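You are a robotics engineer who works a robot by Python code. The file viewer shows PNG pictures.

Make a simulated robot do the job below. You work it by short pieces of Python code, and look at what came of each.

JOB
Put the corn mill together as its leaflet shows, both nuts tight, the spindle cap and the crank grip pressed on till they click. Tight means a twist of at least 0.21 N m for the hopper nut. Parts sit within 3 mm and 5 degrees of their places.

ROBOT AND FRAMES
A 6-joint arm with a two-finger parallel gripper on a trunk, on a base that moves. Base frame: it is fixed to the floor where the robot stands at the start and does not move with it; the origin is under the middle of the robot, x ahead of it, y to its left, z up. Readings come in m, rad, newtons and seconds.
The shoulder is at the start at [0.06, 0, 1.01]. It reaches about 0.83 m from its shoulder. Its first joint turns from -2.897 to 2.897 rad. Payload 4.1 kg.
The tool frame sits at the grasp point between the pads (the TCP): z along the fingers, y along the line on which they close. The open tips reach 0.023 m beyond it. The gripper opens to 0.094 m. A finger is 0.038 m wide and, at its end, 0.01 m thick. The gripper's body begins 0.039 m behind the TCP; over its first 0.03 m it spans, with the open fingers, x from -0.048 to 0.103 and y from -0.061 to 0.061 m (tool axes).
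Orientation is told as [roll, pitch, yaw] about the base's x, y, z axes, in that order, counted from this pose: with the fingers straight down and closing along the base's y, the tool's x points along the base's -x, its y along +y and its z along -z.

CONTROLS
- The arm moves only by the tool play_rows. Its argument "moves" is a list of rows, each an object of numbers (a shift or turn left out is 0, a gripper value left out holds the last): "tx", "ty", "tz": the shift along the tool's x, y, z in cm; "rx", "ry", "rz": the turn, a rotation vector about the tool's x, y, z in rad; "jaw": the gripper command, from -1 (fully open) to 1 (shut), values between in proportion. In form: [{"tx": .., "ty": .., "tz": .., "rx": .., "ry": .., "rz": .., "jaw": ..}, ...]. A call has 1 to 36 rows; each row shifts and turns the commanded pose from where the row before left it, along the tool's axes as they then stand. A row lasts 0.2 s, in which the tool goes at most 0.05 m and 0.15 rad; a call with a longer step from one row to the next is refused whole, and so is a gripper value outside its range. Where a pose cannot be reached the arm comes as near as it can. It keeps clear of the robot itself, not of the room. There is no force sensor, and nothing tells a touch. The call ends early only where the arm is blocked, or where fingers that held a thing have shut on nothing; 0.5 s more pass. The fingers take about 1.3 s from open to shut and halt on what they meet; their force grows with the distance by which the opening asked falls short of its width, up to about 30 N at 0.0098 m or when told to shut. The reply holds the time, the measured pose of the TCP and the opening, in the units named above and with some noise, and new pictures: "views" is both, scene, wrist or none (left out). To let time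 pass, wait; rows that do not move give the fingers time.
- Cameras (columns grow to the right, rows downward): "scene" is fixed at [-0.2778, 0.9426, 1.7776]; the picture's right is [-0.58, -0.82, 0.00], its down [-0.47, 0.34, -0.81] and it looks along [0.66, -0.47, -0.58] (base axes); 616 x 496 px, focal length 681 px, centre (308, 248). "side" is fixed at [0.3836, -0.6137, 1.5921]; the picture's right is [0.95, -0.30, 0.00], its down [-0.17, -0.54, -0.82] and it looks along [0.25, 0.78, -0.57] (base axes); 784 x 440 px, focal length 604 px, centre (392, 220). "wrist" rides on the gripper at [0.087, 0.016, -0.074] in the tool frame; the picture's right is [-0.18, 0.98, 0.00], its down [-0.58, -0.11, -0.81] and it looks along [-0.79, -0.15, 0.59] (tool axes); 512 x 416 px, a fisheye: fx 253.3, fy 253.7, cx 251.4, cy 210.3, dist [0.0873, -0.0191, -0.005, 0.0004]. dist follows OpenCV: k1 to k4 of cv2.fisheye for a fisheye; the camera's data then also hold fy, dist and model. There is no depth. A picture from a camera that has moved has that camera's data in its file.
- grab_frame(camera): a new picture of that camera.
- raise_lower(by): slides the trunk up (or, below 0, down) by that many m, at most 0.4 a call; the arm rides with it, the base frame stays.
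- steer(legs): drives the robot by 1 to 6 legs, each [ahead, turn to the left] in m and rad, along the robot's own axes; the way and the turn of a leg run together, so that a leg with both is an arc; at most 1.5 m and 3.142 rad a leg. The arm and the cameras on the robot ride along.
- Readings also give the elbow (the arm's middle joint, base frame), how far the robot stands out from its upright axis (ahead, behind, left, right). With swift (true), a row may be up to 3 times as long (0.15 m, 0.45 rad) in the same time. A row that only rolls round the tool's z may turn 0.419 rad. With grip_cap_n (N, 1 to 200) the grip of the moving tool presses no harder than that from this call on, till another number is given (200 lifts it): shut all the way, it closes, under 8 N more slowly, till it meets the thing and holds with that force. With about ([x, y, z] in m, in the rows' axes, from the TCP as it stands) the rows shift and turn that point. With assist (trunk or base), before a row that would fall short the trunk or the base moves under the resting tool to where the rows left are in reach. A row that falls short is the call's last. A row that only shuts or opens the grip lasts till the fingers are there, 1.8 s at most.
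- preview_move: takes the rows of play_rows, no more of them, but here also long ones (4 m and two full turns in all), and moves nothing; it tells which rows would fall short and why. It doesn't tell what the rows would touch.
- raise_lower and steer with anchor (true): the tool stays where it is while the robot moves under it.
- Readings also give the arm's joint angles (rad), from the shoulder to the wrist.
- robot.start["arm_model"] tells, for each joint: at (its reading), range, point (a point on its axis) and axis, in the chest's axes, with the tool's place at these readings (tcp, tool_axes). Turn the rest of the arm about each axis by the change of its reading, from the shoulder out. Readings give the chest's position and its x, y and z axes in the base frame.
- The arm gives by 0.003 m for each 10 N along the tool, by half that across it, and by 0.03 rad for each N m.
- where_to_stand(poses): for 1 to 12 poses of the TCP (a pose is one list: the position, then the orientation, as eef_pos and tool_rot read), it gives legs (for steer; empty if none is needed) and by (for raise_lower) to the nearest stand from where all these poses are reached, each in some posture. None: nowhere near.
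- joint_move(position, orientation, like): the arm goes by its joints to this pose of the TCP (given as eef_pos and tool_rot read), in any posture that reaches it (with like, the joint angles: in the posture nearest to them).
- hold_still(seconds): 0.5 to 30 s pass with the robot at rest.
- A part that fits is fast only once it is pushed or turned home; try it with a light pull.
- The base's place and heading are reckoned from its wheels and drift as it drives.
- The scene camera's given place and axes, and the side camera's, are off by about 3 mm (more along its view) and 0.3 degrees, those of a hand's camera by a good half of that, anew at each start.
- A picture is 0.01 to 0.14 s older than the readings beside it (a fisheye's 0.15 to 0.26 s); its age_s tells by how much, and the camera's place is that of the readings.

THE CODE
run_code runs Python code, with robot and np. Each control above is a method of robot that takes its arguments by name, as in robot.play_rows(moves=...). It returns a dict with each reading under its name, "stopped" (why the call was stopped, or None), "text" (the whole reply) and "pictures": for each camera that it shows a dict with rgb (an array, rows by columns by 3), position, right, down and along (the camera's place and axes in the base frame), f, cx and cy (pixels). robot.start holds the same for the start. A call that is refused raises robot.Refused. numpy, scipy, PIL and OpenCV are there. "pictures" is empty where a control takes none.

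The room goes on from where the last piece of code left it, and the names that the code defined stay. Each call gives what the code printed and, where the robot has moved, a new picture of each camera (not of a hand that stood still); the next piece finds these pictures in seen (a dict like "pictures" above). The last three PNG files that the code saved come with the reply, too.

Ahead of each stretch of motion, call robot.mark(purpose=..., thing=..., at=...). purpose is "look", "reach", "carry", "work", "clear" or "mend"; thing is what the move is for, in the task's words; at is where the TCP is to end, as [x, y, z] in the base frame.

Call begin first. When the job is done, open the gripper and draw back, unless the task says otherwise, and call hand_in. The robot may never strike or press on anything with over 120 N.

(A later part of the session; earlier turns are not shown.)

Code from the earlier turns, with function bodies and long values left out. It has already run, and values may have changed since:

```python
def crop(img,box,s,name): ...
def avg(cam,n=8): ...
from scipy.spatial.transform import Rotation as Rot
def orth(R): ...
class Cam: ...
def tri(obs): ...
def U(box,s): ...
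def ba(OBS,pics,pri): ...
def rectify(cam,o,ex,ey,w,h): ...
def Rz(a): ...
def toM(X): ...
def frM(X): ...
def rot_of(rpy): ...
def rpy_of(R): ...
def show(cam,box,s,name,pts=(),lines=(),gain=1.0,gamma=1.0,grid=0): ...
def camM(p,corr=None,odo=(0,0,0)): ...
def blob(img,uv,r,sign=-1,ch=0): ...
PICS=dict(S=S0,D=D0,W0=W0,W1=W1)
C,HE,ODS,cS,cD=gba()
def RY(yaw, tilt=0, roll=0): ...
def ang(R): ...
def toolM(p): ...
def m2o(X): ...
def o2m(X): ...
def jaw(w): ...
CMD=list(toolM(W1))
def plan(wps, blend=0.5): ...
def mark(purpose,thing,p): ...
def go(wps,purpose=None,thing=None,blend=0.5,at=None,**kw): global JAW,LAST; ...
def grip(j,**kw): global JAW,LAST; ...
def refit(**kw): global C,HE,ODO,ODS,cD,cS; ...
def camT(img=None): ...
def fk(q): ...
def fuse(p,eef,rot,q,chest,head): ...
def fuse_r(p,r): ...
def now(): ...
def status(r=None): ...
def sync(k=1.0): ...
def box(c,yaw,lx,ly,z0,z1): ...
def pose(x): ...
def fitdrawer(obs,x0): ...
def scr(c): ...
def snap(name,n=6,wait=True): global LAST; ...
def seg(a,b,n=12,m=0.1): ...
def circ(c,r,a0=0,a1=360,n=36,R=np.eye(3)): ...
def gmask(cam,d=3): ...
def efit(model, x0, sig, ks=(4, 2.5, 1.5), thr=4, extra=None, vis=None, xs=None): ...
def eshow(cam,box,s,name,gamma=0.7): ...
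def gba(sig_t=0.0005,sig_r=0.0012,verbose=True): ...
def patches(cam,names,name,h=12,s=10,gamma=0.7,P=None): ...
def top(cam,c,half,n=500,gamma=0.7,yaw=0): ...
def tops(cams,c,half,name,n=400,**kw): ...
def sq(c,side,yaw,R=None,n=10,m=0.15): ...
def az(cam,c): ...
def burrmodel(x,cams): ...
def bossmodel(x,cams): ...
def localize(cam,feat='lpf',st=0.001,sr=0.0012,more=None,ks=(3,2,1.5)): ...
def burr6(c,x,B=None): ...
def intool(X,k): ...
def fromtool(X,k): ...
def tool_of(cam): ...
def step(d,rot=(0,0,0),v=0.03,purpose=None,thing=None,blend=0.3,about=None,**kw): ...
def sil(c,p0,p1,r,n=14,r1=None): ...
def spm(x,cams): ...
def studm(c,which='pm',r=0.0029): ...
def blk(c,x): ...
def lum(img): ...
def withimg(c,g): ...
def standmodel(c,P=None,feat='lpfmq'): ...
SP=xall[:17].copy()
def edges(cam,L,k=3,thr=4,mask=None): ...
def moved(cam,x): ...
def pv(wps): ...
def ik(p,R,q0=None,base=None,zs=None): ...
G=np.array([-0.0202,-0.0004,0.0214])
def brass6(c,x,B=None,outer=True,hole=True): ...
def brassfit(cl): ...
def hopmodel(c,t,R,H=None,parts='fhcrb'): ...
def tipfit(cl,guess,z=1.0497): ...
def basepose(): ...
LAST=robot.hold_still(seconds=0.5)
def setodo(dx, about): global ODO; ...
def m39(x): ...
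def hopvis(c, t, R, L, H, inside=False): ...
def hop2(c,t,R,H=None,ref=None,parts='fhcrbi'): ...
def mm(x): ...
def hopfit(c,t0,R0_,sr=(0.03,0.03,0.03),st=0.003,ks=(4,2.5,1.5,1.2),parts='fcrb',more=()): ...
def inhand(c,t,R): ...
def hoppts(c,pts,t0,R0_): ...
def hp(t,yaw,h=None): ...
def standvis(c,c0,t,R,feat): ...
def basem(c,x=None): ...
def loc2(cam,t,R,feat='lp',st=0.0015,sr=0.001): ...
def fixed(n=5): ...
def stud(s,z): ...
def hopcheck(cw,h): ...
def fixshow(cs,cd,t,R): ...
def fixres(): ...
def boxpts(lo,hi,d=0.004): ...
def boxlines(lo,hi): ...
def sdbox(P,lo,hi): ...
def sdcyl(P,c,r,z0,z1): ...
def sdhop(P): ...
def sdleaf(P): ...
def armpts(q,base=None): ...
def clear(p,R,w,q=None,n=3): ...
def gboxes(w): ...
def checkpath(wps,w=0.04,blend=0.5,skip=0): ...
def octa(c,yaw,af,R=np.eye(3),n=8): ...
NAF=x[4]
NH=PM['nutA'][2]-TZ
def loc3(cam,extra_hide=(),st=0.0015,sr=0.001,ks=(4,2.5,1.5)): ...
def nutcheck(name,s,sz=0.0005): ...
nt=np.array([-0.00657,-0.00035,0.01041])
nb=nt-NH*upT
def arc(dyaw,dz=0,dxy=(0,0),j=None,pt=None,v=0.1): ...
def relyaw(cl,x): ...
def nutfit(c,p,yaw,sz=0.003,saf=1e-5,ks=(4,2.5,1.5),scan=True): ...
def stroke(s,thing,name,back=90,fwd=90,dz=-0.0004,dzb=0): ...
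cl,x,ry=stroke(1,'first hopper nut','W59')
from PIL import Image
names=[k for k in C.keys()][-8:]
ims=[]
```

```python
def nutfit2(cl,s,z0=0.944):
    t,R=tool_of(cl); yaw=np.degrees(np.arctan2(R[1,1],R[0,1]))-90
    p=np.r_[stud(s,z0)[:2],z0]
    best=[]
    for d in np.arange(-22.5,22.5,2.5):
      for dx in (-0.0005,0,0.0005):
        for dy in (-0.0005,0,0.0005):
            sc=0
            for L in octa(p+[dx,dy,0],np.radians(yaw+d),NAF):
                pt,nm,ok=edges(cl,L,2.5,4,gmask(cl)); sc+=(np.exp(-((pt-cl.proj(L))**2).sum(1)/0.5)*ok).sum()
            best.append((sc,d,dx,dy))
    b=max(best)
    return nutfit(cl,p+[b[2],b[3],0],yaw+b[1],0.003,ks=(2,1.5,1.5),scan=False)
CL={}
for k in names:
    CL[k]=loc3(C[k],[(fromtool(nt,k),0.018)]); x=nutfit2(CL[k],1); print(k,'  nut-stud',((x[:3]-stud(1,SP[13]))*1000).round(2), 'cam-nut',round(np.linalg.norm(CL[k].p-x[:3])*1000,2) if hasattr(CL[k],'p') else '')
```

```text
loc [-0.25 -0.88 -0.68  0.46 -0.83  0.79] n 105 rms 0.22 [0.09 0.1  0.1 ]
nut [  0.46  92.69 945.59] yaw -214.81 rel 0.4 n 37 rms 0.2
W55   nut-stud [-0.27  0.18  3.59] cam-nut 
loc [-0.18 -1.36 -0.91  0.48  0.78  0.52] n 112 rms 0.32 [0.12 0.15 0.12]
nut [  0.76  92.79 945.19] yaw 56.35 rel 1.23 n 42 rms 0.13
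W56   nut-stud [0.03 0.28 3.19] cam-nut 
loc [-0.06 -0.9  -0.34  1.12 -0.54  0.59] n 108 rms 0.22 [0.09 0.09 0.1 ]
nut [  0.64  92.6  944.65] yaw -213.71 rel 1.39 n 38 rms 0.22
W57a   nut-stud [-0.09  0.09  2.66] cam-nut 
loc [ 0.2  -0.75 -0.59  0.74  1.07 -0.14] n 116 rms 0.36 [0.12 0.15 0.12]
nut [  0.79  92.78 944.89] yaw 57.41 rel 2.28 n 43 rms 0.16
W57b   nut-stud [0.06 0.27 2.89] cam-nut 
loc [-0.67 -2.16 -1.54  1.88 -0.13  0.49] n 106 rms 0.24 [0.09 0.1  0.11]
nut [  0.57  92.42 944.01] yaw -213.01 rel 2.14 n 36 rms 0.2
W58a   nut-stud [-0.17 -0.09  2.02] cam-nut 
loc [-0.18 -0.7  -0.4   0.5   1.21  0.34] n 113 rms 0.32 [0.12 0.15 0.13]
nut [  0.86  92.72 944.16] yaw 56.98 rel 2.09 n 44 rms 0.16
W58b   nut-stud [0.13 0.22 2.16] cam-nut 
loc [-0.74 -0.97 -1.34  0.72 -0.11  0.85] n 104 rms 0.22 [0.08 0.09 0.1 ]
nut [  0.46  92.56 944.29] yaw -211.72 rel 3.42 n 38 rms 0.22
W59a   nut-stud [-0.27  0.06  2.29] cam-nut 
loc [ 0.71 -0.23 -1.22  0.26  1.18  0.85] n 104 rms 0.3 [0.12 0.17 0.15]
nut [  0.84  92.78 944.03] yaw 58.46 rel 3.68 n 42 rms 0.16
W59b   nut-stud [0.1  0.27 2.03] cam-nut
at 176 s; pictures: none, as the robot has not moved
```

```python
def nutcheck2(name,s):
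    cw=snap(name,4); cl=loc3(cw,[(stud(s,0.943),0.018)]); t,R=tool_of(cl); x=nutfit2(cl,s,0.9435)
    print('  ',name,'nut top',round(x[2]*1000,2),'in hand',((R.T@(x[:3]-t)-nt)*1000).round(2),'G z-foot',round(((t+R@G)[2]-0.9234)*1000,2),'grip',LAST.get('gripper_opening',None)); return cl,x
def stroke(s,thing,name,back=90,fwd=90,dz=-0.0004,dzb=0):
    mark('work',thing,CMD[0]); grip(jaw(0.04))
    go(arc(back,dzb),blend=0.4)
    grip(1); cl,x=nutcheck2(name+'a',s); r0=relyaw(cl,x)
    go(arc(-fwd,dz),blend=0.4)
    cl,x=nutcheck2(name+'b',s); r1=relyaw(cl,x); print('=== rel',round(r0,2),'->',round(r1,2)); return cl,x,r0,r1
cl,x,r0,r1=stroke(1,'first hopper nut','W60',92,92)
```

```text
tool [0.0042 0.0987 0.9574] [ 54.69 -52.1   -0.03] err mm [1.94 1.29 0.97] deg [-0.09  0.04 -0.28] spread [-2.  -0.2  0.4 -0.4 -0.9  0.5]
  stopped None grip 0.0403 q [-0.4, 0.733, 0.0, 1.41, -0.438, 1.806, -0.468] trunk [-0.44, 0.15] t 176.9
tool [-0.0037  0.0957  0.9568] [146.93 -52.25   0.11] err mm [-0.2  -0.13  0.33] deg [-0.19 -0.17 -0.16] spread [-1.3  0.6  1.   0.2  0.4  1.2]
  stopped None grip 0.0403 q [-0.532, 0.211, 0.0, 2.264, -1.422, 0.801, -0.885] trunk [-0.44, 0.15] t 180.1
tool [-0.0036  0.0959  0.9568] [146.93 -52.25   0.1 ] err mm [-0.04  0.07  0.33] deg [-0.19 -0.17 -0.15] spread [-1.4  0.5  1.   0.2  0.2  1.2]
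  stopped None grip 0.0285 q [-0.532, 0.211, 0.0, 2.264, -1.422, 0.801, -0.885] trunk [-0.44, 0.15] t 181.1
tool [-0.0036  0.0959  0.9568] [146.93 -52.25   0.1 ] err mm [-0.04  0.07  0.33] deg [-0.19 -0.18 -0.15] spread [-1.4  0.5  1.   0.2  0.2  1.2]
loc [-0.4  -0.92 -0.67  1.23  0.2   1.  ] n 106 rms 0.23 [0.08 0.1  0.1 ]
nut [  0.62  92.63 943.42] yaw -211.8 rel 1.29 n 34 rms 0.17
   W60a nut top 943.42 in hand [-0.23 -0.09  1.51] G z-foot 3.62 grip None
tool [0.0039 0.0977 0.9562] [ 55.16 -51.89   0.22] err mm [1.61 0.36 0.21] deg [ 0.17  0.05 -0.02] spread [-2.6 -0.3 -1.  -0.4  0.1  1.2]
  stopped None grip 0.0285 q [-0.4, 0.73, 0.0, 1.415, -0.438, 1.799, -0.473] trunk [-0.44, 0.15] t 184.7
tool [0.0039 0.0975 0.9562] [ 55.21 -51.89   0.22] err mm [1.67 0.13 0.22] deg [0.17 0.05 0.04] spread [-2.5 -0.3 -1.   0.1 -0.7  1.2]
loc [-0.3  -0.43  0.09  0.55  1.32  0.06] n 115 rms 0.33 [0.12 0.15 0.12]
nut [  0.78  92.67 943.59] yaw 57.31 rel 2.27 n 44 rms 0.16
   W60b nut top 943.59 in hand [-0.23 -0.05  1.54] G z-foot 3.81 grip None
=== rel 1.29 -> 2.27
at 185 s; pictures: scene, wrist, side
```

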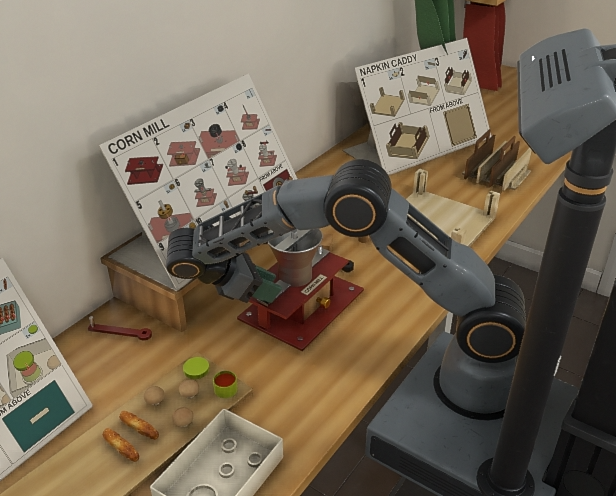

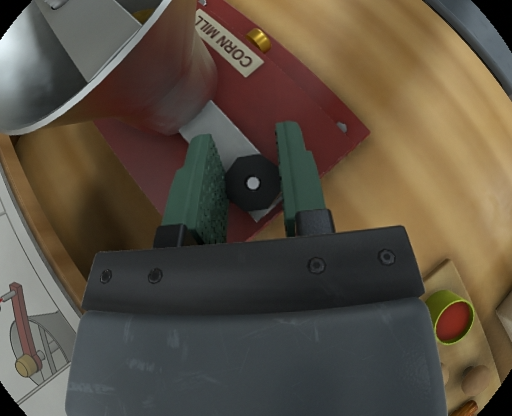

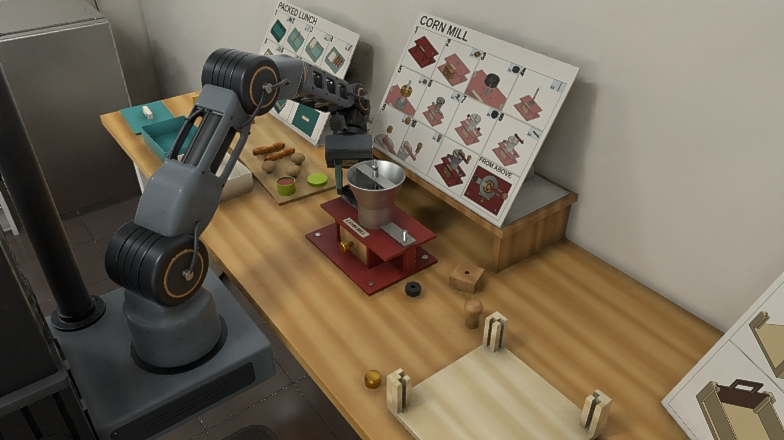

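```python
for nm in ['W61','W62']:
    cl,x,r0,r1=stroke(1,'first hopper nut',nm,92,92)
    if abs(r1-r0)>2.5: break
```

```text
tool [0.0035 0.0956 0.957 ] [ 55.17 -51.83   0.25] err mm [ 1.25 -1.8   1.01] deg [ 0.22  0.03 -0.03] spread [-2.2 -0.8 -1.3  0.3 -0.3 -0.2]
  stopped None grip 0.0394 q [-0.396, 0.728, 0.0, 1.419, -0.44, 1.796, -0.475] trunk [-0.44, 0.15] t 186.1
tool [-0.0042  0.0948  0.9566] [146.73 -52.05  -0.06] err mm [-0.64 -1.03  0.53] deg [ 0.   -0.06 -0.23] spread [-2.1 -1.6 -0.5  0.6 -1.4  0.1]
  stopped None grip 0.0394 q [-0.527, 0.209, 0.0, 2.269, -1.426, 0.796, -0.883] trunk [-0.44, 0.15] t 189.2
tool [-0.0027  0.0955  0.9568] [146.75 -52.08  -0.31] err mm [ 0.82 -0.35  0.79] deg [ 0.12 -0.17 -0.  ] spread [-3.1 -0.7 -1.2 -1.   0.1  0.4]
  stopped None grip 0.0285 q [-0.529, 0.209, 0.0, 2.267, -1.428, 0.794, -0.88] trunk [-0.44, 0.15] t 189.9
tool [-0.0027  0.0954  0.9568] [146.75 -52.07  -0.32] err mm [ 0.8  -0.44  0.79] deg [ 0.12 -0.17 -0.  ] spread [-3.1 -0.7 -1.2 -1.   0.1  0.4]
loc [-1.04 -0.66 -1.41  1.12 -0.19  0.27] n 104 rms 0.24 [0.08 0.1  0.1 ]
nut [  0.51  92.64 943.37] yaw -212.75 rel 0.23 n 37 rms 0.26
   W61a nut top 943.37 in hand [ 0.01 -0.07  0.78] G z-foot 2.94 grip None
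tool [0.0037 0.0977 0.9568] [ 54.84 -51.88  -0.13] err mm [1.44 0.33 1.22] deg [ 0.05 -0.14 -0.06] spread [-1.4 -0.7 -2.   0.2 -0.8 -0.6]
  stopped None grip 0.0285 q [-0.4, 0.73, 0.0, 1.417, -0.44, 1.796, -0.469] trunk [-0.44, 0.15] t 193.5
tool [0.0036 0.0977 0.9567] [ 54.87 -51.89  -0.12] err mm [1.4  0.32 1.09] deg [ 0.05 -0.12 -0.03] spread [-1.5 -0.8 -2.   0.1 -0.9 -1.1]
loc [-0.25 -0.84 -1.19  0.31  1.31  0.04] n 115 rms 0.34 [0.12 0.15 0.12]
nut [  0.83  92.62 943.13] yaw 55.09 rel 0.12 n 41 rms 0.21
   W61b nut top 943.13 in hand [-0.16 -0.13  1.07] G z-foot 3.01 grip None
=== rel 0.23 -> 0.12
tool [0.0035 0.0982 0.9567] [ 54.93 -51.88  -0.14] err mm [1.28 0.86 1.05] deg [ 0.05 -0.14  0.04] spread [-1.5 -0.8 -2.   0.2 -0.6 -0.5]
  stopped None grip 0.0394 q [-0.401, 0.73, 0.0, 1.417, -0.44, 1.796, -0.469] trunk [-0.44, 0.15] t 194.9
tool [-0.0033  0.0966  0.9549] [146.87 -52.25  -0.1 ] err mm [ 0.23  0.8  -0.73] deg [-0.09 -0.24 -0.06] spread [-1.3 -2.2  0.2  0.6 -0.6  1.5]
  stopped None grip 0.0394 q [-0.532, 0.216, 0.0, 2.264, -1.431, 0.798, -0.876] trunk [-0.44, 0.15] t 198.0
tool [-0.0035  0.0965  0.9548] [146.93 -52.24  -0.02] err mm [ 0.03  0.65 -0.8 ] deg [-0.12 -0.21 -0.05] spread [-1.4 -2.1  0.2  0.5 -0.7  1.2]
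  stopped None grip 0.0287 q [-0.532, 0.216, 0.0, 2.265, -1.431, 0.798, -0.876] trunk [-0.44, 0.15] t 198.7
tool [-0.0035  0.0965  0.9548] [146.93 -52.25  -0.01] err mm [ 0.03  0.65 -0.8 ] deg [-0.13 -0.21 -0.05] spread [-1.4 -2.2  0.2  0.5 -0.7  1.2]
loc [-0.34 -1.6  -0.59  1.26 -0.29  0.51] n 107 rms 0.24 [0.08 0.1  0.1 ]
nut [  0.55  92.6  943.07] yaw -215.13 rel -2.11 n 38 rms 0.22
   W62a nut top 943.07 in hand [0.79 0.01 0.38] G z-foot 1.78 grip None
tool [0.003  0.0982 0.9552] [ 54.81 -51.84  -0.03] err mm [ 0.74  0.79 -0.04] deg [ 0.12 -0.11 -0.17] spread [-0.1  0.4 -0.5  1.4 -0.7  0.2]
  stopped None grip 0.0287 q [-0.4, 0.731, 0.0, 1.419, -0.438, 1.794, -0.468] trunk [-0.44, 0.15] t 202.4
tool [0.003  0.0983 0.9553] [ 54.66 -51.82  -0.05] err mm [0.76 0.88 0.08] deg [ 0.13 -0.13 -0.3 ] spread [-0.1  0.5 -0.5  1.3 -0.4  0.7]
loc [-0.08 -1.69 -1.42  0.55 -1.03  0.34] n 107 rms 0.29 [0.12 0.17 0.15]
nut [  0.55  92.28 942.32] yaw 53.12 rel -1.6 n 42 rms 0.16
   W62b nut top 942.32 in hand [ 0.57 -0.12  0.67] G z-foot 1.37 grip None
=== rel -2.11 -> -1.6
at 203 s; pictures: scene, wrist, side
```

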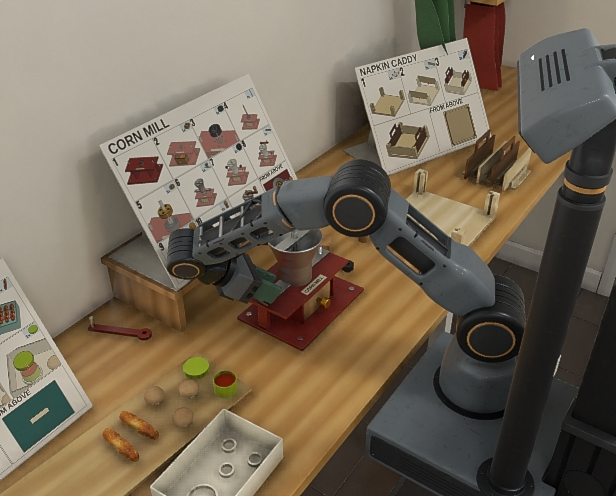

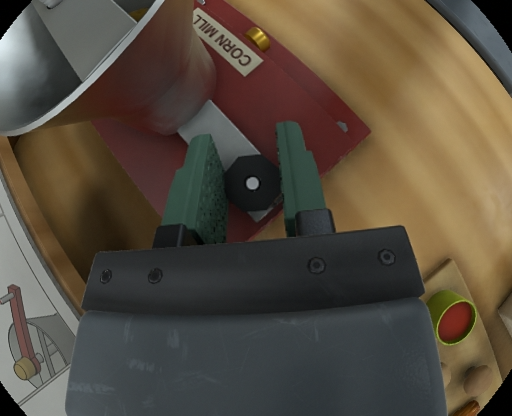

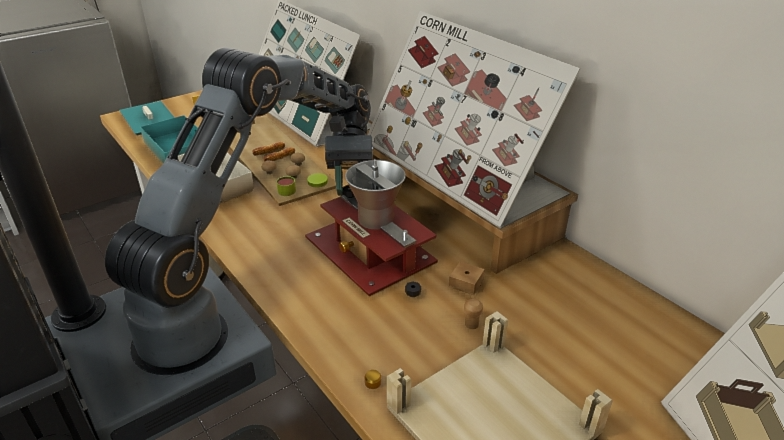

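```python
def stroke_end(s,thing,name,back=90,parts=(30,30,30),dzb=0.001):
    mark('work',thing,CMD[0]); grip(jaw(0.04))
    go(arc(back,dzb),blend=0.4)
    grip(1); cl,x=nutcheck2(name+'a',s); r0=relyaw(cl,x)
    for i,a in enumerate(parts):
        go(arc(-a,-0.0001),blend=0.4)
        cl,x=nutcheck2(name+'bcdef'[i],s); r1=relyaw(cl,x); print('=== rel',round(r0,2),'->',round(r1,2))
        if abs(r1-r0)>2.5: return True
    return False
print(stroke_end(1,'first hopper nut','W63',90))
```

```text
tool [0.001  0.0971 0.954 ] [ 54.76 -51.92   0.06] err mm [-1.29 -0.33 -1.24] deg [ 0.09 -0.02 -0.29] spread [-0.4  1.1  0.2  0.9  0.9  1. ]
  stopped None grip 0.0399 q [-0.4, 0.73, 0.0, 1.424, -0.435, 1.794, -0.464] trunk [-0.44, 0.15] t 203.7
tool [-0.0045  0.0962  0.9576] [145.13 -52.11   0.16] err mm [-1.03  0.27  1.4 ] deg [-0.15 -0.04 -0.  ] spread [-0.3  0.7 -1.1  0.8  0.6 -1.2]
  stopped None grip 0.0399 q [-0.539, 0.222, 0.0, 2.25, -1.391, 0.824, -0.887] trunk [-0.44, 0.15] t 206.6
tool [-0.0034  0.0963  0.9563] [145.1  -52.09   0.01] err mm [0.05 0.33 0.07] deg [-0.06 -0.07  0.1 ] spread [-1.6 -1.2 -0.2  0.4 -0.6  0.5]
  stopped None grip 0.0286 q [-0.536, 0.222, 0.0, 2.25, -1.393, 0.82, -0.887] trunk [-0.44, 0.15] t 207.3
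tool [-0.0034  0.0963  0.9563] [145.1  -52.09   0.01] err mm [0.05 0.35 0.07] deg [-0.06 -0.08  0.1 ] spread [-1.6 -1.1 -0.2  0.4 -0.6  0.5]
loc [-0.13 -1.4  -0.56  0.98 -0.54  0.34] n 108 rms 0.23 [0.09 0.1  0.1 ]
nut [  0.64  92.67 942.68] yaw -216.56 rel -1.67 n 38 rms 0.25
   W63a nut top 942.68 in hand [-0.84 -0.08  1.36] G z-foot 3.27 grip None
tool [-0.0013  0.0977  0.9571] [115.28 -51.81   0.06] err mm [0.58 0.27 0.98] deg [0.16 0.11 0.24] spread [-1.6 -0.3 -0.4  0.5 -0.7 -0.1]
  stopped None grip 0.0286 q [-0.562, 0.401, 0.0, 1.974, -1.0, 1.185, -0.838] trunk [-0.44, 0.15] t 209.2
tool [-0.0013  0.0977  0.9572] [115.06 -51.8   -0.02] err mm [0.65 0.29 1.08] deg [0.18 0.07 0.08] spread [-1.7 -0.3 -0.4  0.4 -0.5  0.3]
loc [-0.2  -1.31 -1.61  0.96  0.59 -0.57] n 121 rms 0.28 [0.17 0.13 0.11]
nut [  0.88  92.47 942.2 ] yaw -246.62 rel -1.67 n 42 rms 0.23
   W63b nut top 942.2 in hand [-1.03 -0.12  1.57] G z-foot 3.07 grip None
=== rel -1.67 -> -1.67
tool [0.0012 0.0987 0.9564] [ 84.92 -51.97   0.01] err mm [1.05 0.68 0.33] deg [ 0.03  0.   -0.09] spread [-2.3 -0.4 -1.5  0.6 -1.   0.7]
  stopped None grip 0.0286 q [-0.504, 0.585, 0.0, 1.67, -0.71, 1.525, -0.695] trunk [-0.44, 0.15] t 211.3
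tool [0.0013 0.0987 0.9562] [ 84.87 -51.97   0.05] err mm [1.09 0.72 0.18] deg [ 0.03  0.03 -0.17] spread [-2.3 -0.5 -1.5  0.4 -1.1  0.1]
loc [-0.41 -1.48 -0.53  1.04  0.38 -0.87] n 132 rms 0.3 [0.16 0.13 0.09]
nut [  0.8   92.56 942.39] yaw 83.43 rel -1.35 n 43 rms 0.14
   W63c nut top 942.39 in hand [-0.96 -0.09  1.51] G z-foot 3.17 grip None
=== rel -1.67 -> -1.35
tool [0.0032 0.097  0.9564] [ 55.15 -52.04  -0.07] err mm [ 0.99 -0.37  0.52] deg [-0.05 -0.01  0.2 ] spread [-0.8 -0.4 -0.5  0.3  0.1  0.1]
  stopped None grip 0.0286 q [-0.401, 0.73, 0.0, 1.419, -0.442, 1.798, -0.471] trunk [-0.44, 0.15] t 213.3
tool [0.0032 0.0969 0.9564] [ 55.12 -52.04  -0.07] err mm [ 0.99 -0.46  0.52] deg [-0.05 -0.01  0.18] spread [-0.8 -0.4 -0.5  0.4 -0.2  0.1]
loc [ 0.04 -0.02 -0.78  0.34  1.69  0.24] n 112 rms 0.31 [0.12 0.16 0.14]
nut [  0.7   92.75 942.39] yaw 52.88 rel -2.31 n 43 rms 0.18
   W63d nut top 942.39 in hand [-0.94 -0.1   1.53] G z-foot 3.17 grip None
=== rel -1.67 -> -2.31
False
at 214 s; pictures: scene, wrist, side
```

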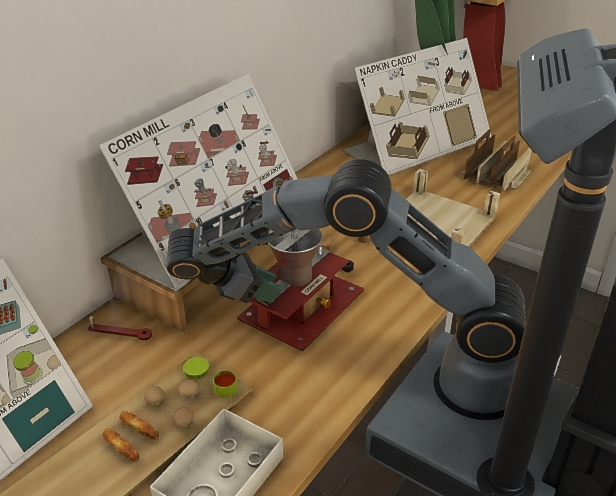

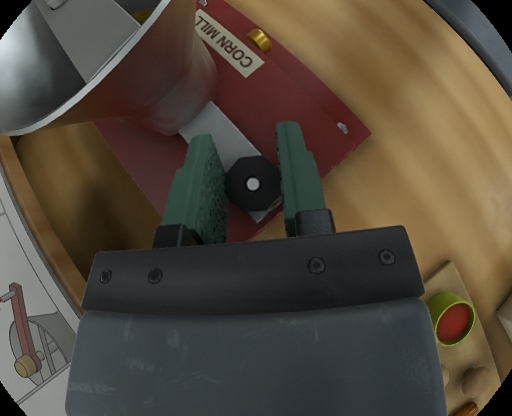

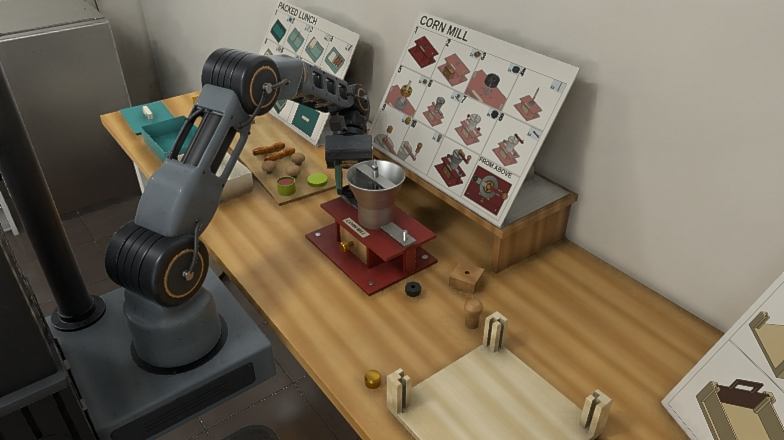

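```python
print(stroke_end(1,'first hopper nut','W64',89,(30,30,29),0.0))
```

```text
tool [0.002  0.0973 0.9561] [ 55.08 -52.02  -0.05] err mm [-0.2  -0.13  0.2 ] deg [-0.03 -0.02  0.12] spread [-3.3  1.2 -0.3 -0.3  0.2  1.1]
  stopped None grip 0.0399 q [-0.401, 0.726, 0.0, 1.424, -0.44, 1.796, -0.469] trunk [-0.44, 0.15] t 214.5
tool [-0.0043  0.096   0.9569] [143.85 -52.26  -0.36] err mm [-0.92  0.04  0.95] deg [ 0.03 -0.34  0.13] spread [-0.7 -0.5 -2.6  0.7  0.  -0.9]
  stopped None grip 0.0399 q [-0.541, 0.227, 0.0, 2.246, -1.386, 0.834, -0.874] trunk [-0.44, 0.15] t 217.4
tool [-0.0034  0.0968  0.9557] [143.78 -52.34  -0.47] err mm [-0.02  0.82 -0.22] deg [ 0.03 -0.45  0.16] spread [-1.5 -2.5 -0.4  0.4 -0.7  1.9]
  stopped None grip 0.0286 q [-0.541, 0.227, 0.0, 2.244, -1.386, 0.834, -0.874] trunk [-0.44, 0.15] t 218.4
tool [-0.0034  0.0968  0.9557] [143.78 -52.34  -0.47] err mm [-0.01  0.83 -0.22] deg [ 0.03 -0.45  0.15] spread [-1.5 -2.5 -0.4  0.4 -0.6  1.9]
loc [-0.7  -1.48 -0.49  1.16  0.62  0.15] n 110 rms 0.23 [0.08 0.1  0.1 ]
nut [  0.57  92.62 942.32] yaw -216.41 rel -0.57 n 39 rms 0.21
   W64a nut top 942.32 in hand [-0.23 -0.05  1.88] G z-foot 2.75 grip None
tool [-0.0018  0.098   0.9563] [114.23 -51.87  -0.05] err mm [0.07 0.5  0.5 ] deg [0.13 0.02 0.27] spread [-2.5  0.8  0.1  0.2  0.3  0.5]
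  stopped None grip 0.0286 q [-0.564, 0.408, 0.0, 1.965, -0.99, 1.197, -0.829] trunk [-0.44, 0.15] t 220.4
tool [-0.0017  0.098   0.9565] [114.13 -51.9   -0.08] err mm [0.14 0.55 0.64] deg [ 0.11 -0.    0.2 ] spread [-2.5  0.8  0.1  0.4  0.6  1. ]
loc [-0.08 -0.6  -1.47  0.18  0.5  -0.14] n 120 rms 0.26 [0.17 0.16 0.12]
nut [  0.64  92.65 942.31] yaw -244.76 rel 1.05 n 40 rms 0.25
   W64b nut top 942.31 in hand [-0.08  0.06  1.67] G z-foot 2.49 grip None
=== rel -0.57 -> 1.05
tool [0.0015 0.0996 0.9557] [ 84.34 -51.82   0.04] err mm [ 1.28  1.58 -0.06] deg [0.18 0.01 0.31] spread [-3.6 -2.2 -0.8 -0.2 -1.3  1.6]
  stopped None grip 0.0286 q [-0.504, 0.586, 0.0, 1.667, -0.702, 1.529, -0.691] trunk [-0.44, 0.15] t 222.4
tool [0.0015 0.0994 0.9557] [ 84.19 -51.85   0.02] err mm [ 1.23  1.46 -0.01] deg [ 0.15 -0.01  0.18] spread [-3.6 -2.3 -0.8 -0.2 -1.8  1.8]
loc [-0.46 -1.44 -0.49  0.75  0.49 -0.62] n 129 rms 0.3 [0.16 0.13 0.09]
nut [  0.82  92.55 941.97] yaw 84.44 rel 0.29 n 43 rms 0.17
   W64c nut top 941.97 in hand [-0.44 -0.08  2.1 ] G z-foot 2.71 grip None
=== rel -0.57 -> 0.29
tool [0.0039 0.0983 0.9567] [ 55.3  -51.73   0.14] err mm [1.64 0.88 1.03] deg [ 0.27 -0.08  0.19] spread [-1.8 -0.4 -2.5 -0.7  0.1 -1.9]
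  stopped None grip 0.0286 q [-0.4, 0.728, 0.0, 1.421, -0.44, 1.792, -0.473] trunk [-0.44, 0.15] t 224.4
tool [0.0039 0.0982 0.9567] [ 55.37 -51.69   0.25] err mm [1.65 0.82 1.02] deg [ 0.35 -0.05  0.17] spread [-1.7 -0.3 -2.5 -0.6  0.2 -1.9]
loc [-0.13 -0.91 -1.28  0.16  1.3   0.32] n 116 rms 0.33 [0.12 0.14 0.11]
nut [  0.76  92.75 942.6 ] yaw 55.15 rel -0.04 n 42 rms 0.15
   W64d nut top 942.6 in hand [-0.12  0.06  1.71] G z-foot 2.84 grip None
=== rel -0.57 -> -0.04
False
at 225 s; pictures: scene, wrist, side
```

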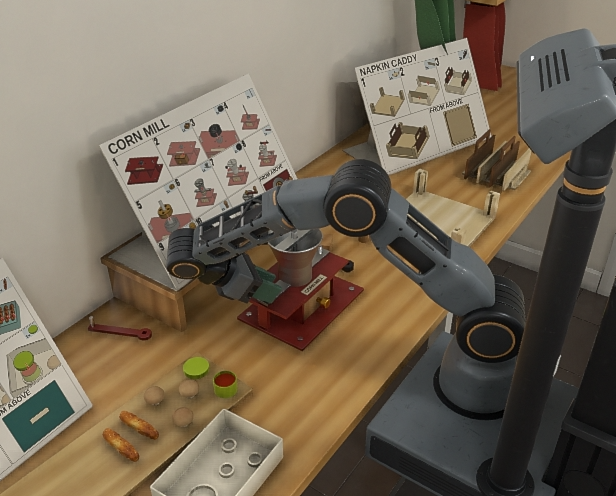

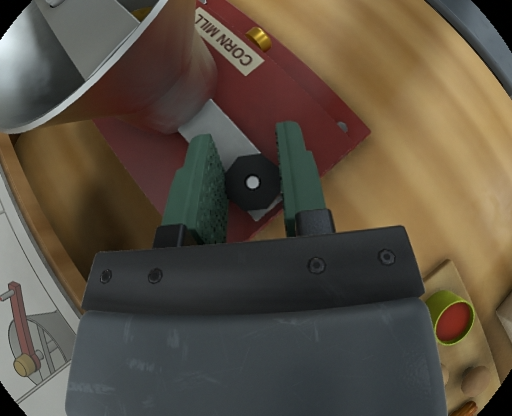

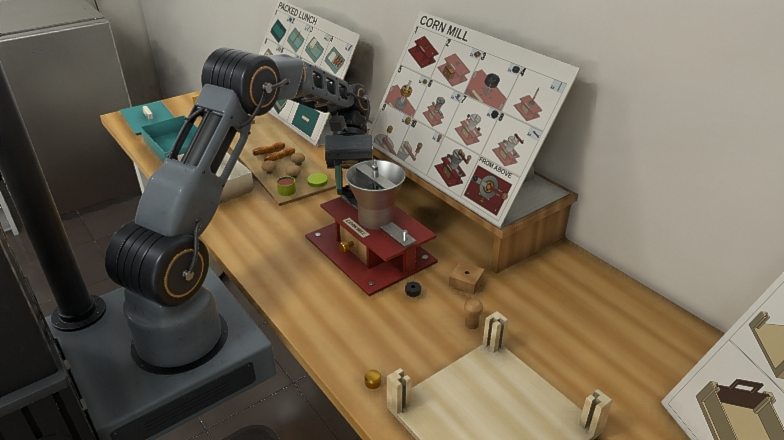

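```python
def stroke_end(s,thing,name,back=90,parts=(30,30,30),dzb=0.001):
    mark('work',thing,CMD[0]); grip(jaw(0.04))
    go(arc(back,dzb),blend=0.4)
    grip(1); cl,x=nutcheck2(name+'a',s); r0=relyaw(cl,x)
    return turn_parts(s,name,parts,r0)
def turn_parts(s,name,parts,r0):
    for i,a in enumerate(parts):
        go(arc(-a,-0.0001*a/30),blend=0.4)
        cl,x=nutcheck2(name+'bcdefgh'[i],s); r1=relyaw(cl,x); t,R=tool_of(cl); lag=np.degrees(Rot.from_matrix(R@CMD[1].T).as_rotvec()[2]); print('=== rel',round(r0,2),'->',round(r1,2),'lag',round(lag,2))
        if abs(r1-r0)>2.5 or lag>0.7: return True
    return False
print(stroke_end(1,'first hopper nut','W65',90,(18,18,18,18,18),0.0))
```

```text
tool [0.0016 0.0969 0.9561] [ 54.94 -51.87  -0.19] err mm [-0.63 -0.5   0.45] deg [ 0.04 -0.17  0.09] spread [-1.3  1.1 -0.1  0.6 -1.3 -1.2]
  stopped None grip 0.0394 q [-0.4, 0.724, 0.0, 1.426, -0.442, 1.792, -0.469] trunk [-0.44, 0.15] t 225.7
tool [-0.0042  0.0947  0.9556] [145.31 -52.02   0.11] err mm [-0.76 -1.24 -0.06] deg [-0.07  0.02  0.22] spread [-1.3  0.4 -1.4  0.4 -1.  -2.1]
  stopped None grip 0.0394 q [-0.532, 0.22, 0.0, 2.255, -1.401, 0.815, -0.885] trunk [-0.44, 0.15] t 228.7
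tool [-0.0034  0.095   0.9546] [145.29 -52.09  -0.1 ] err mm [ 0.08 -0.94 -1.01] deg [ 0.   -0.11  0.37] spread [-0.9  1.3 -0.4  0.2  0.2 -0.9]
  stopped None grip 0.0286 q [-0.532, 0.222, 0.0, 2.253, -1.403, 0.813, -0.881] trunk [-0.44, 0.15] t 229.5
tool [-0.0034  0.095   0.9546] [145.29 -52.09  -0.1 ] err mm [ 0.09 -0.97 -1.01] deg [ 0.   -0.11  0.37] spread [-0.9  1.3 -0.4  0.2  0.2 -0.9]
loc [ 0.24 -0.49 -0.08  1.1  -0.08  0.68] n 105 rms 0.24 [0.08 0.1  0.11]
nut [  0.53  92.57 942.26] yaw -214.82 rel -0.23 n 37 rms 0.18
   W65a nut top 942.26 in hand [-0.55 -0.01  0.44] G z-foot 2.06 grip None
tool [-0.0018  0.0969  0.955 ] [127.13 -51.98  -0.11] err mm [ 0.85 -0.09 -0.61] deg [ 0.06 -0.04  0.22] spread [-2.  -1.4  1.7  0.1  0.2  0.8]
  stopped None grip 0.0286 q [-0.565, 0.328, 0.0, 2.093, -1.143, 1.04, -0.864] trunk [-0.44, 0.15] t 231.3
tool [-0.0018  0.0967  0.955 ] [127.06 -52.    -0.1 ] err mm [ 0.83 -0.27 -0.56] deg [ 0.04 -0.05  0.14] spread [-2.  -1.4  1.7  0.3 -0.5  1. ]
loc [-0.42 -1.24 -0.55  1.28 -0.29 -0.06] n 115 rms 0.27 [0.15 0.12 0.12]
nut [  0.57  92.52 942.4 ] yaw -231.77 rel 1.09 n 40 rms 0.23
   W65b nut top 942.4 in hand [-0.4   0.02  0.26] G z-foot 1.97 grip None
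=== rel -0.23 -> 1.09 lag 0.14
tool [-0.0012  0.0972  0.9557] [109.09 -51.84  -0.13] err mm [ 0.35 -0.42  0.19] deg [ 0.17 -0.02  0.19] spread [-1.8  0.9 -0.7  0.6  1.3 -1.2]
  stopped None grip 0.0286 q [-0.557, 0.44, 0.0, 1.916, -0.939, 1.253, -0.81] trunk [-0.44, 0.15] t 233.1
tool [-0.0011  0.097   0.9558] [109.01 -51.86  -0.13] err mm [ 0.42 -0.62  0.3 ] deg [ 0.16 -0.03  0.11] spread [-1.7  0.9 -0.7  1.2  0.6 -0.8]
loc [ 0.19 -0.58 -1.6  -0.14  0.48 -1.25] n 119 rms 0.28 [0.17 0.17 0.13]
nut [  0.87  92.55 941.46] yaw -250.66 rel 0.31 n 45 rms 0.22
   W65c nut top 941.46 in hand [-0.84 -0.12  0.8 ] G z-foot 1.7 grip None
=== rel -0.23 -> 0.31 lag 0.03
tool [0.0005 0.0979 0.9556] [ 91.02 -51.88  -0.2 ] err mm [ 0.78 -0.07  0.14] deg [ 0.12 -0.12  0.18] spread [-1.3 -0.3 -0.5  0.3  0.3 -0.2]
  stopped None grip 0.0286 q [-0.522, 0.546, 0.0, 1.738, -0.766, 1.454, -0.726] trunk [-0.44, 0.15] t 234.9
tool [0.0006 0.0978 0.9554] [ 90.99 -51.89  -0.18] err mm [ 0.85 -0.21 -0.04] deg [ 0.11 -0.11  0.13] spread [-1.3 -0.3 -0.5  0.8 -0.1 -0.9]
loc [-0.26 -1.05 -0.91  0.65  0.4  -1.21] n 122 rms 0.31 [0.17 0.14 0.11]
nut [  0.79  92.54 941.73] yaw -268.6 rel 0.34 n 44 rms 0.2
   W65d nut top 941.73 in hand [-0.85 -0.07  0.8 ] G z-foot 1.99 grip None
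=== rel -0.23 -> 0.34 lag 0.06
tool [0.0022 0.0981 0.9552] [ 72.97 -51.9   -0.15] err mm [ 1.15  0.21 -0.22] deg [ 0.07 -0.12  0.09] spread [-2.3 -0.4 -1.6  0.6 -1.1 -0.8]
  stopped None grip 0.0286 q [-0.466, 0.646, 0.0, 1.569, -0.606, 1.637, -0.614] trunk [-0.44, 0.15] t 236.7
tool [0.0021 0.0981 0.9551] [ 72.91 -51.91  -0.12] err mm [ 1.09  0.27 -0.26] deg [ 0.06 -0.1   0.01] spread [-2.3 -0.4 -1.6  0.3 -1.  -0.9]
loc [-0.77 -1.51 -0.99  0.16 -0.36  0.01] n 115 rms 0.3 [0.17 0.15 0.13]
nut [  0.59  92.52 941.6 ] yaw 73.15 rel 0.14 n 43 rms 0.17
   W65e nut top 941.6 in hand [-0.71 -0.07  0.63] G z-foot 1.64 grip None
=== rel -0.23 -> 0.14 lag 0.01
tool [0.0034 0.0967 0.956 ] [ 54.94 -51.9   -0.04] err mm [ 1.19 -0.71  0.65] deg [ 0.07 -0.08 -0.03] spread [-2.1  0.9 -0.7 -0.2  0.4 -1.7]
  stopped None grip 0.0286 q [-0.398, 0.728, 0.0, 1.424, -0.44, 1.792, -0.469] trunk [-0.44, 0.15] t 238.5
tool [0.0035 0.0967 0.9559] [ 55.01 -51.86   0.09] err mm [ 1.2  -0.67  0.59] deg [ 0.15 -0.03 -0.07] spread [-2.1  0.8 -0.7 -0.6  0.6 -1.9]
loc [-0.4  -0.45 -1.26  0.45  1.15  0.02] n 115 rms 0.33 [0.12 0.15 0.12]
nut [  0.81  92.61 941.92] yaw 55.32 rel 0.39 n 43 rms 0.15
   W65f nut top 941.92 in hand [-0.82 -0.07  0.78] G z-foot 2.14 grip None
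=== rel -0.23 -> 0.39 lag -0.07
False
at 239 s; pictures: scene, wrist, side
```

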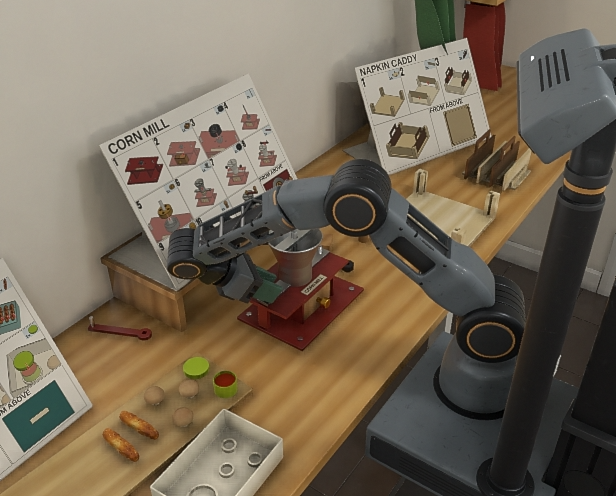

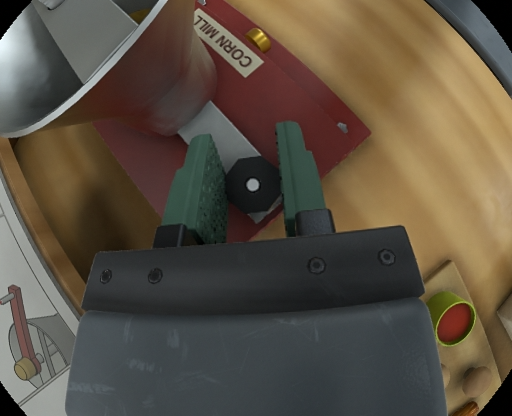

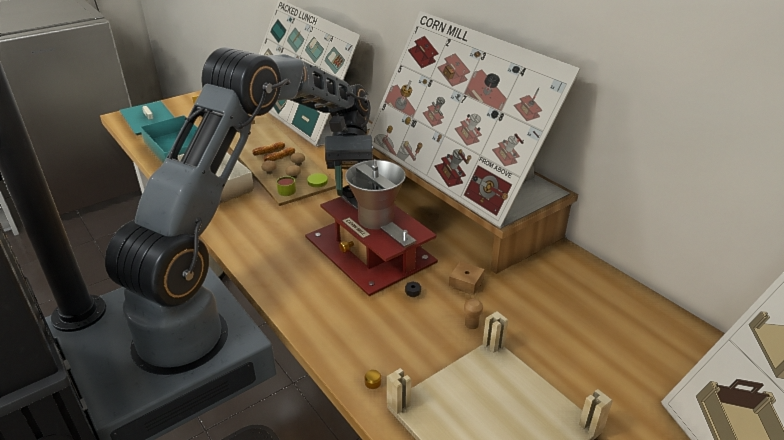

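```python
names=['W56','W58b','W60b','W61b','W62b','W63d','W64d','W65f']
ims=[]
for k in names:
    a=np.clip(np.array(PICS[k]['rgb'],float),0,255)
    im=Image.fromarray((255*(a/255)**0.6).astype(np.uint8)).crop((213,145,293,225)).resize((420,420),Image.BICUBIC); ims.append(np.array(im))
Image.fromarray(np.vstack([np.hstack(ims[:4]),np.hstack(ims[4:])])).save('a.png')
sc,sd=fixed(8)
show(sd,(380,215,460,305),9,'b.png',gamma=0.6)
show(sc,(235,260,315,330),10,'c.png',gamma=0.6)
```

```text
at 239 s; pictures: a.png, b.png, c.png
```

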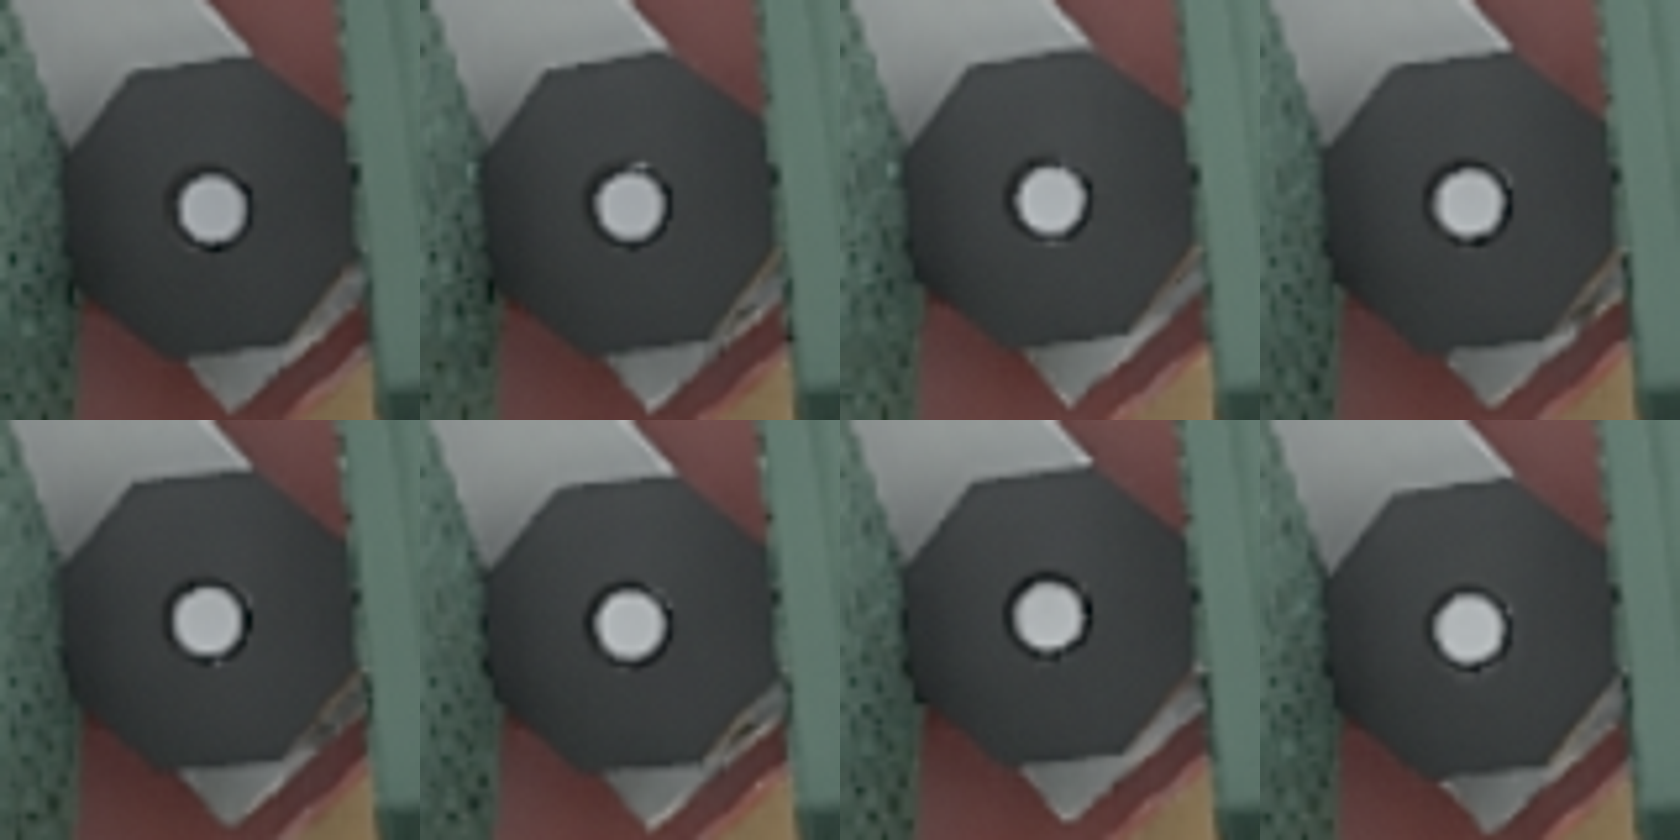

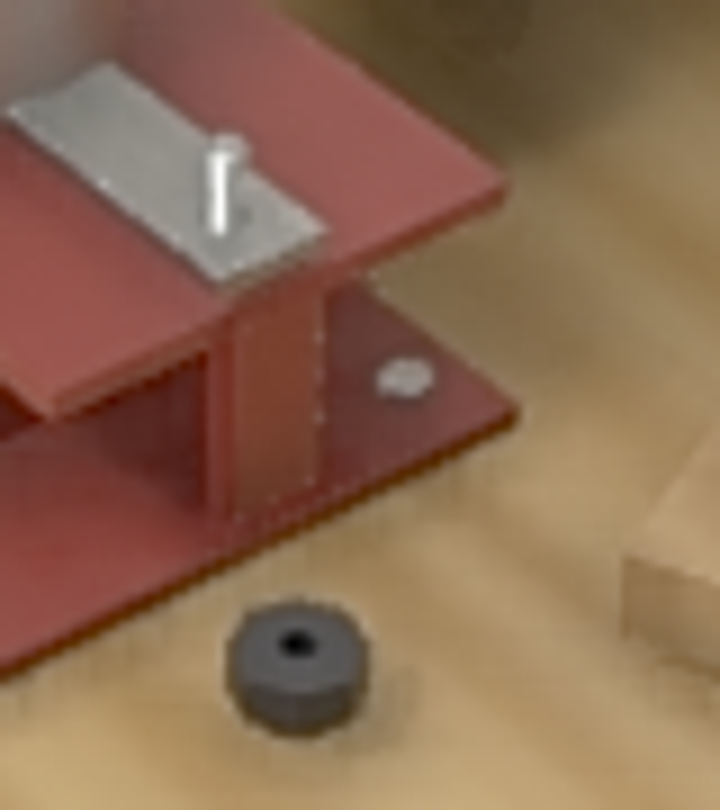

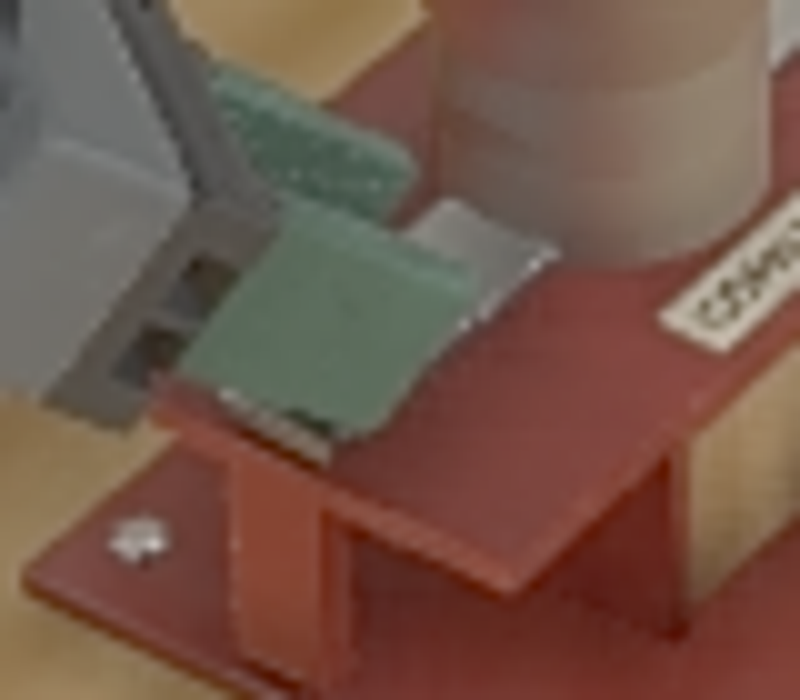

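```python
import io,contextlib
def quiet(f,*a,keys=('===','nut top'),**k):
    b=io.StringIO()
    try:
        with contextlib.redirect_stdout(b): r=f(*a,**k)
    finally:
        L=b.getvalue().splitlines(); print('\n'.join([l for l in L if any(s in l for s in keys)])); print([l for l in L if 'stopped' in l][-1:])
    return r
tight=quiet(stroke_end,1,'first hopper nut','W66',90,(30,30,30),0.0008); print(tight)
```

```text
W66a nut top 942.01 in hand [-2.29 -0.02  1.34] G z-foot 3.74 grip None
   W66b nut top 941.49 in hand [-2.5  -0.07  1.61] G z-foot 3.55 grip None
=== rel 0.14 -> 0.13 lag 0.05
   W66c nut top 941.52 in hand [-2.6  -0.12  1.73] G z-foot 3.73 grip None
=== rel 0.14 -> 0.86 lag 0.15
   W66d nut top 941.94 in hand [-2.53 -0.11  1.64] G z-foot 4.04 grip None
=== rel 0.14 -> 1.14 lag -0.1
['  stopped None grip 0.0282 q [-0.398, 0.726, 0.0, 1.422, -0.44, 1.796, -0.471] trunk [-0.44, 0.15] t 249.5']
False
at 250 s; pictures: scene, wrist, side
```

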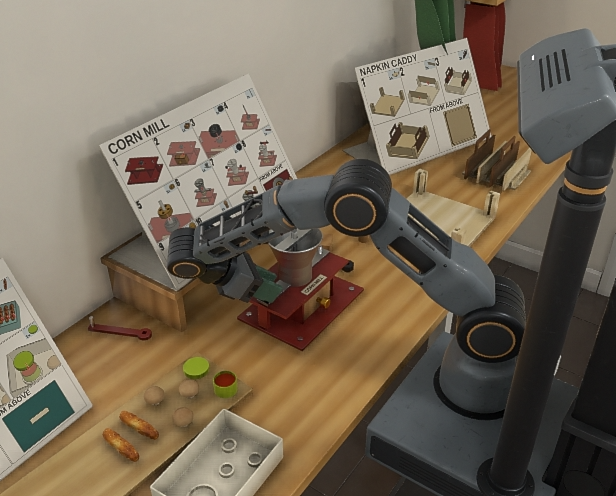

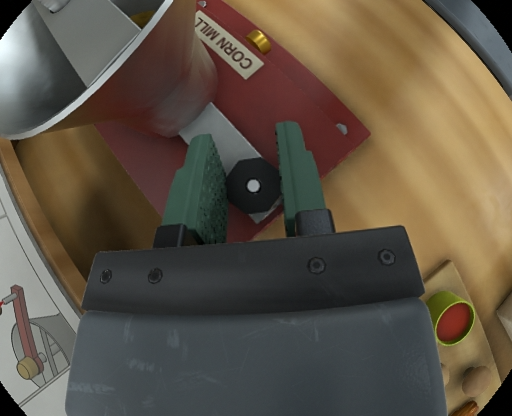

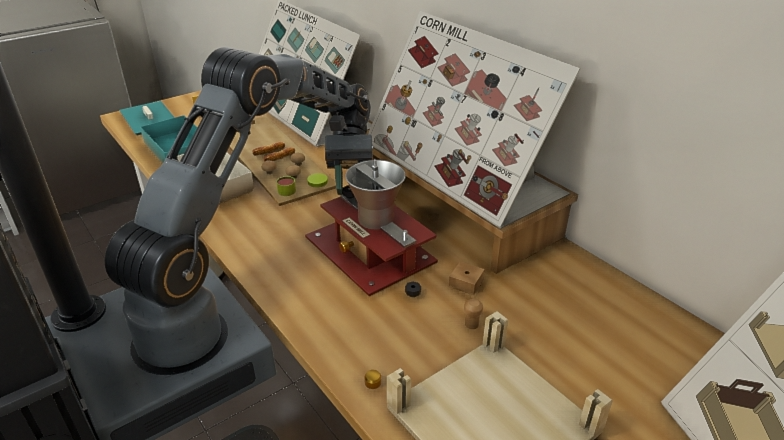

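```python
tight=quiet(stroke_end,1,'first hopper nut','W67',91,(30,30,31),-0.0003); print(tight)
```

```text
W67a nut top 941.45 in hand [-1.63 -0.05  1.86] G z-foot 2.98 grip None
   W67b nut top 941.33 in hand [-1.6  -0.01  1.8 ] G z-foot 2.79 grip None
=== rel -0.19 -> 0.31 lag 0.27
   W67c nut top 941.0 in hand [-1.76 -0.08  2.  ] G z-foot 2.72 grip None
=== rel -0.19 -> 0.65 lag 0.21
   W67d nut top 941.4 in hand [-1.68 -0.13  1.98] G z-foot 3.04 grip None
=== rel -0.19 -> 0.4 lag 0.39
['  stopped None grip 0.0286 q [-0.401, 0.726, 0.0, 1.422, -0.443, 1.791, -0.475] trunk [-0.44, 0.15] t 260.7']
False
at 261 s; pictures: scene, wrist, side
```

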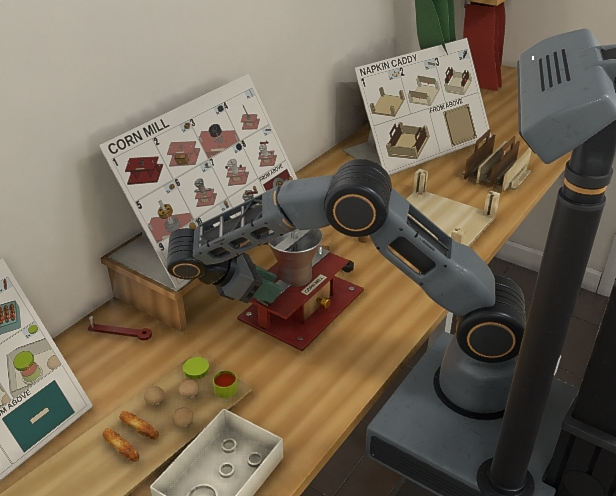

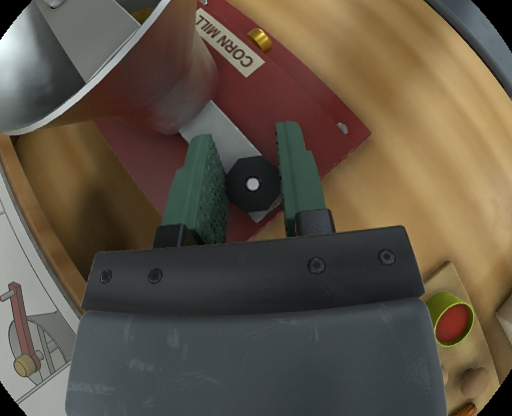

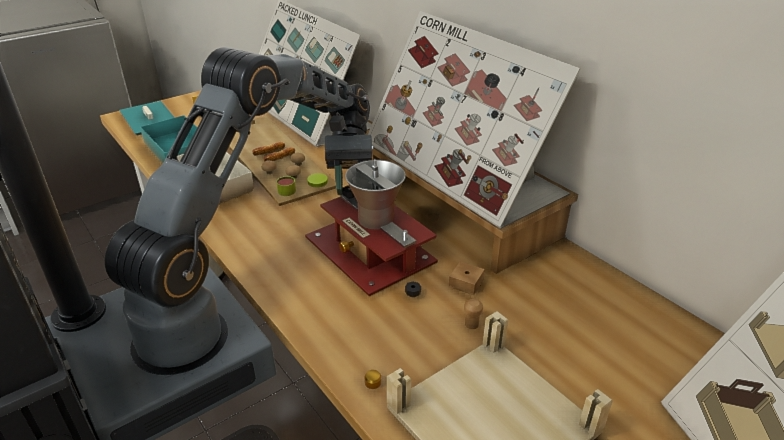

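```python
tight=quiet(stroke_end,1,'first hopper nut','W68',90,(20,35,35),0.0); print(tight)
```

```text
W68a nut top 941.21 in hand [-2.48 -0.02  1.36] G z-foot 3.1 grip None
   W68b nut top 941.37 in hand [-2.25 -0.04  1.37] G z-foot 3.08 grip None
=== rel 0.7 -> 4.23 lag 0.69
['  stopped None grip 0.0286 q [-0.564, 0.335, 0.0, 2.079, -1.127, 1.058, -0.862] trunk [-0.44, 0.15] t 267.4']
True
at 268 s; pictures: scene, wrist, side
```

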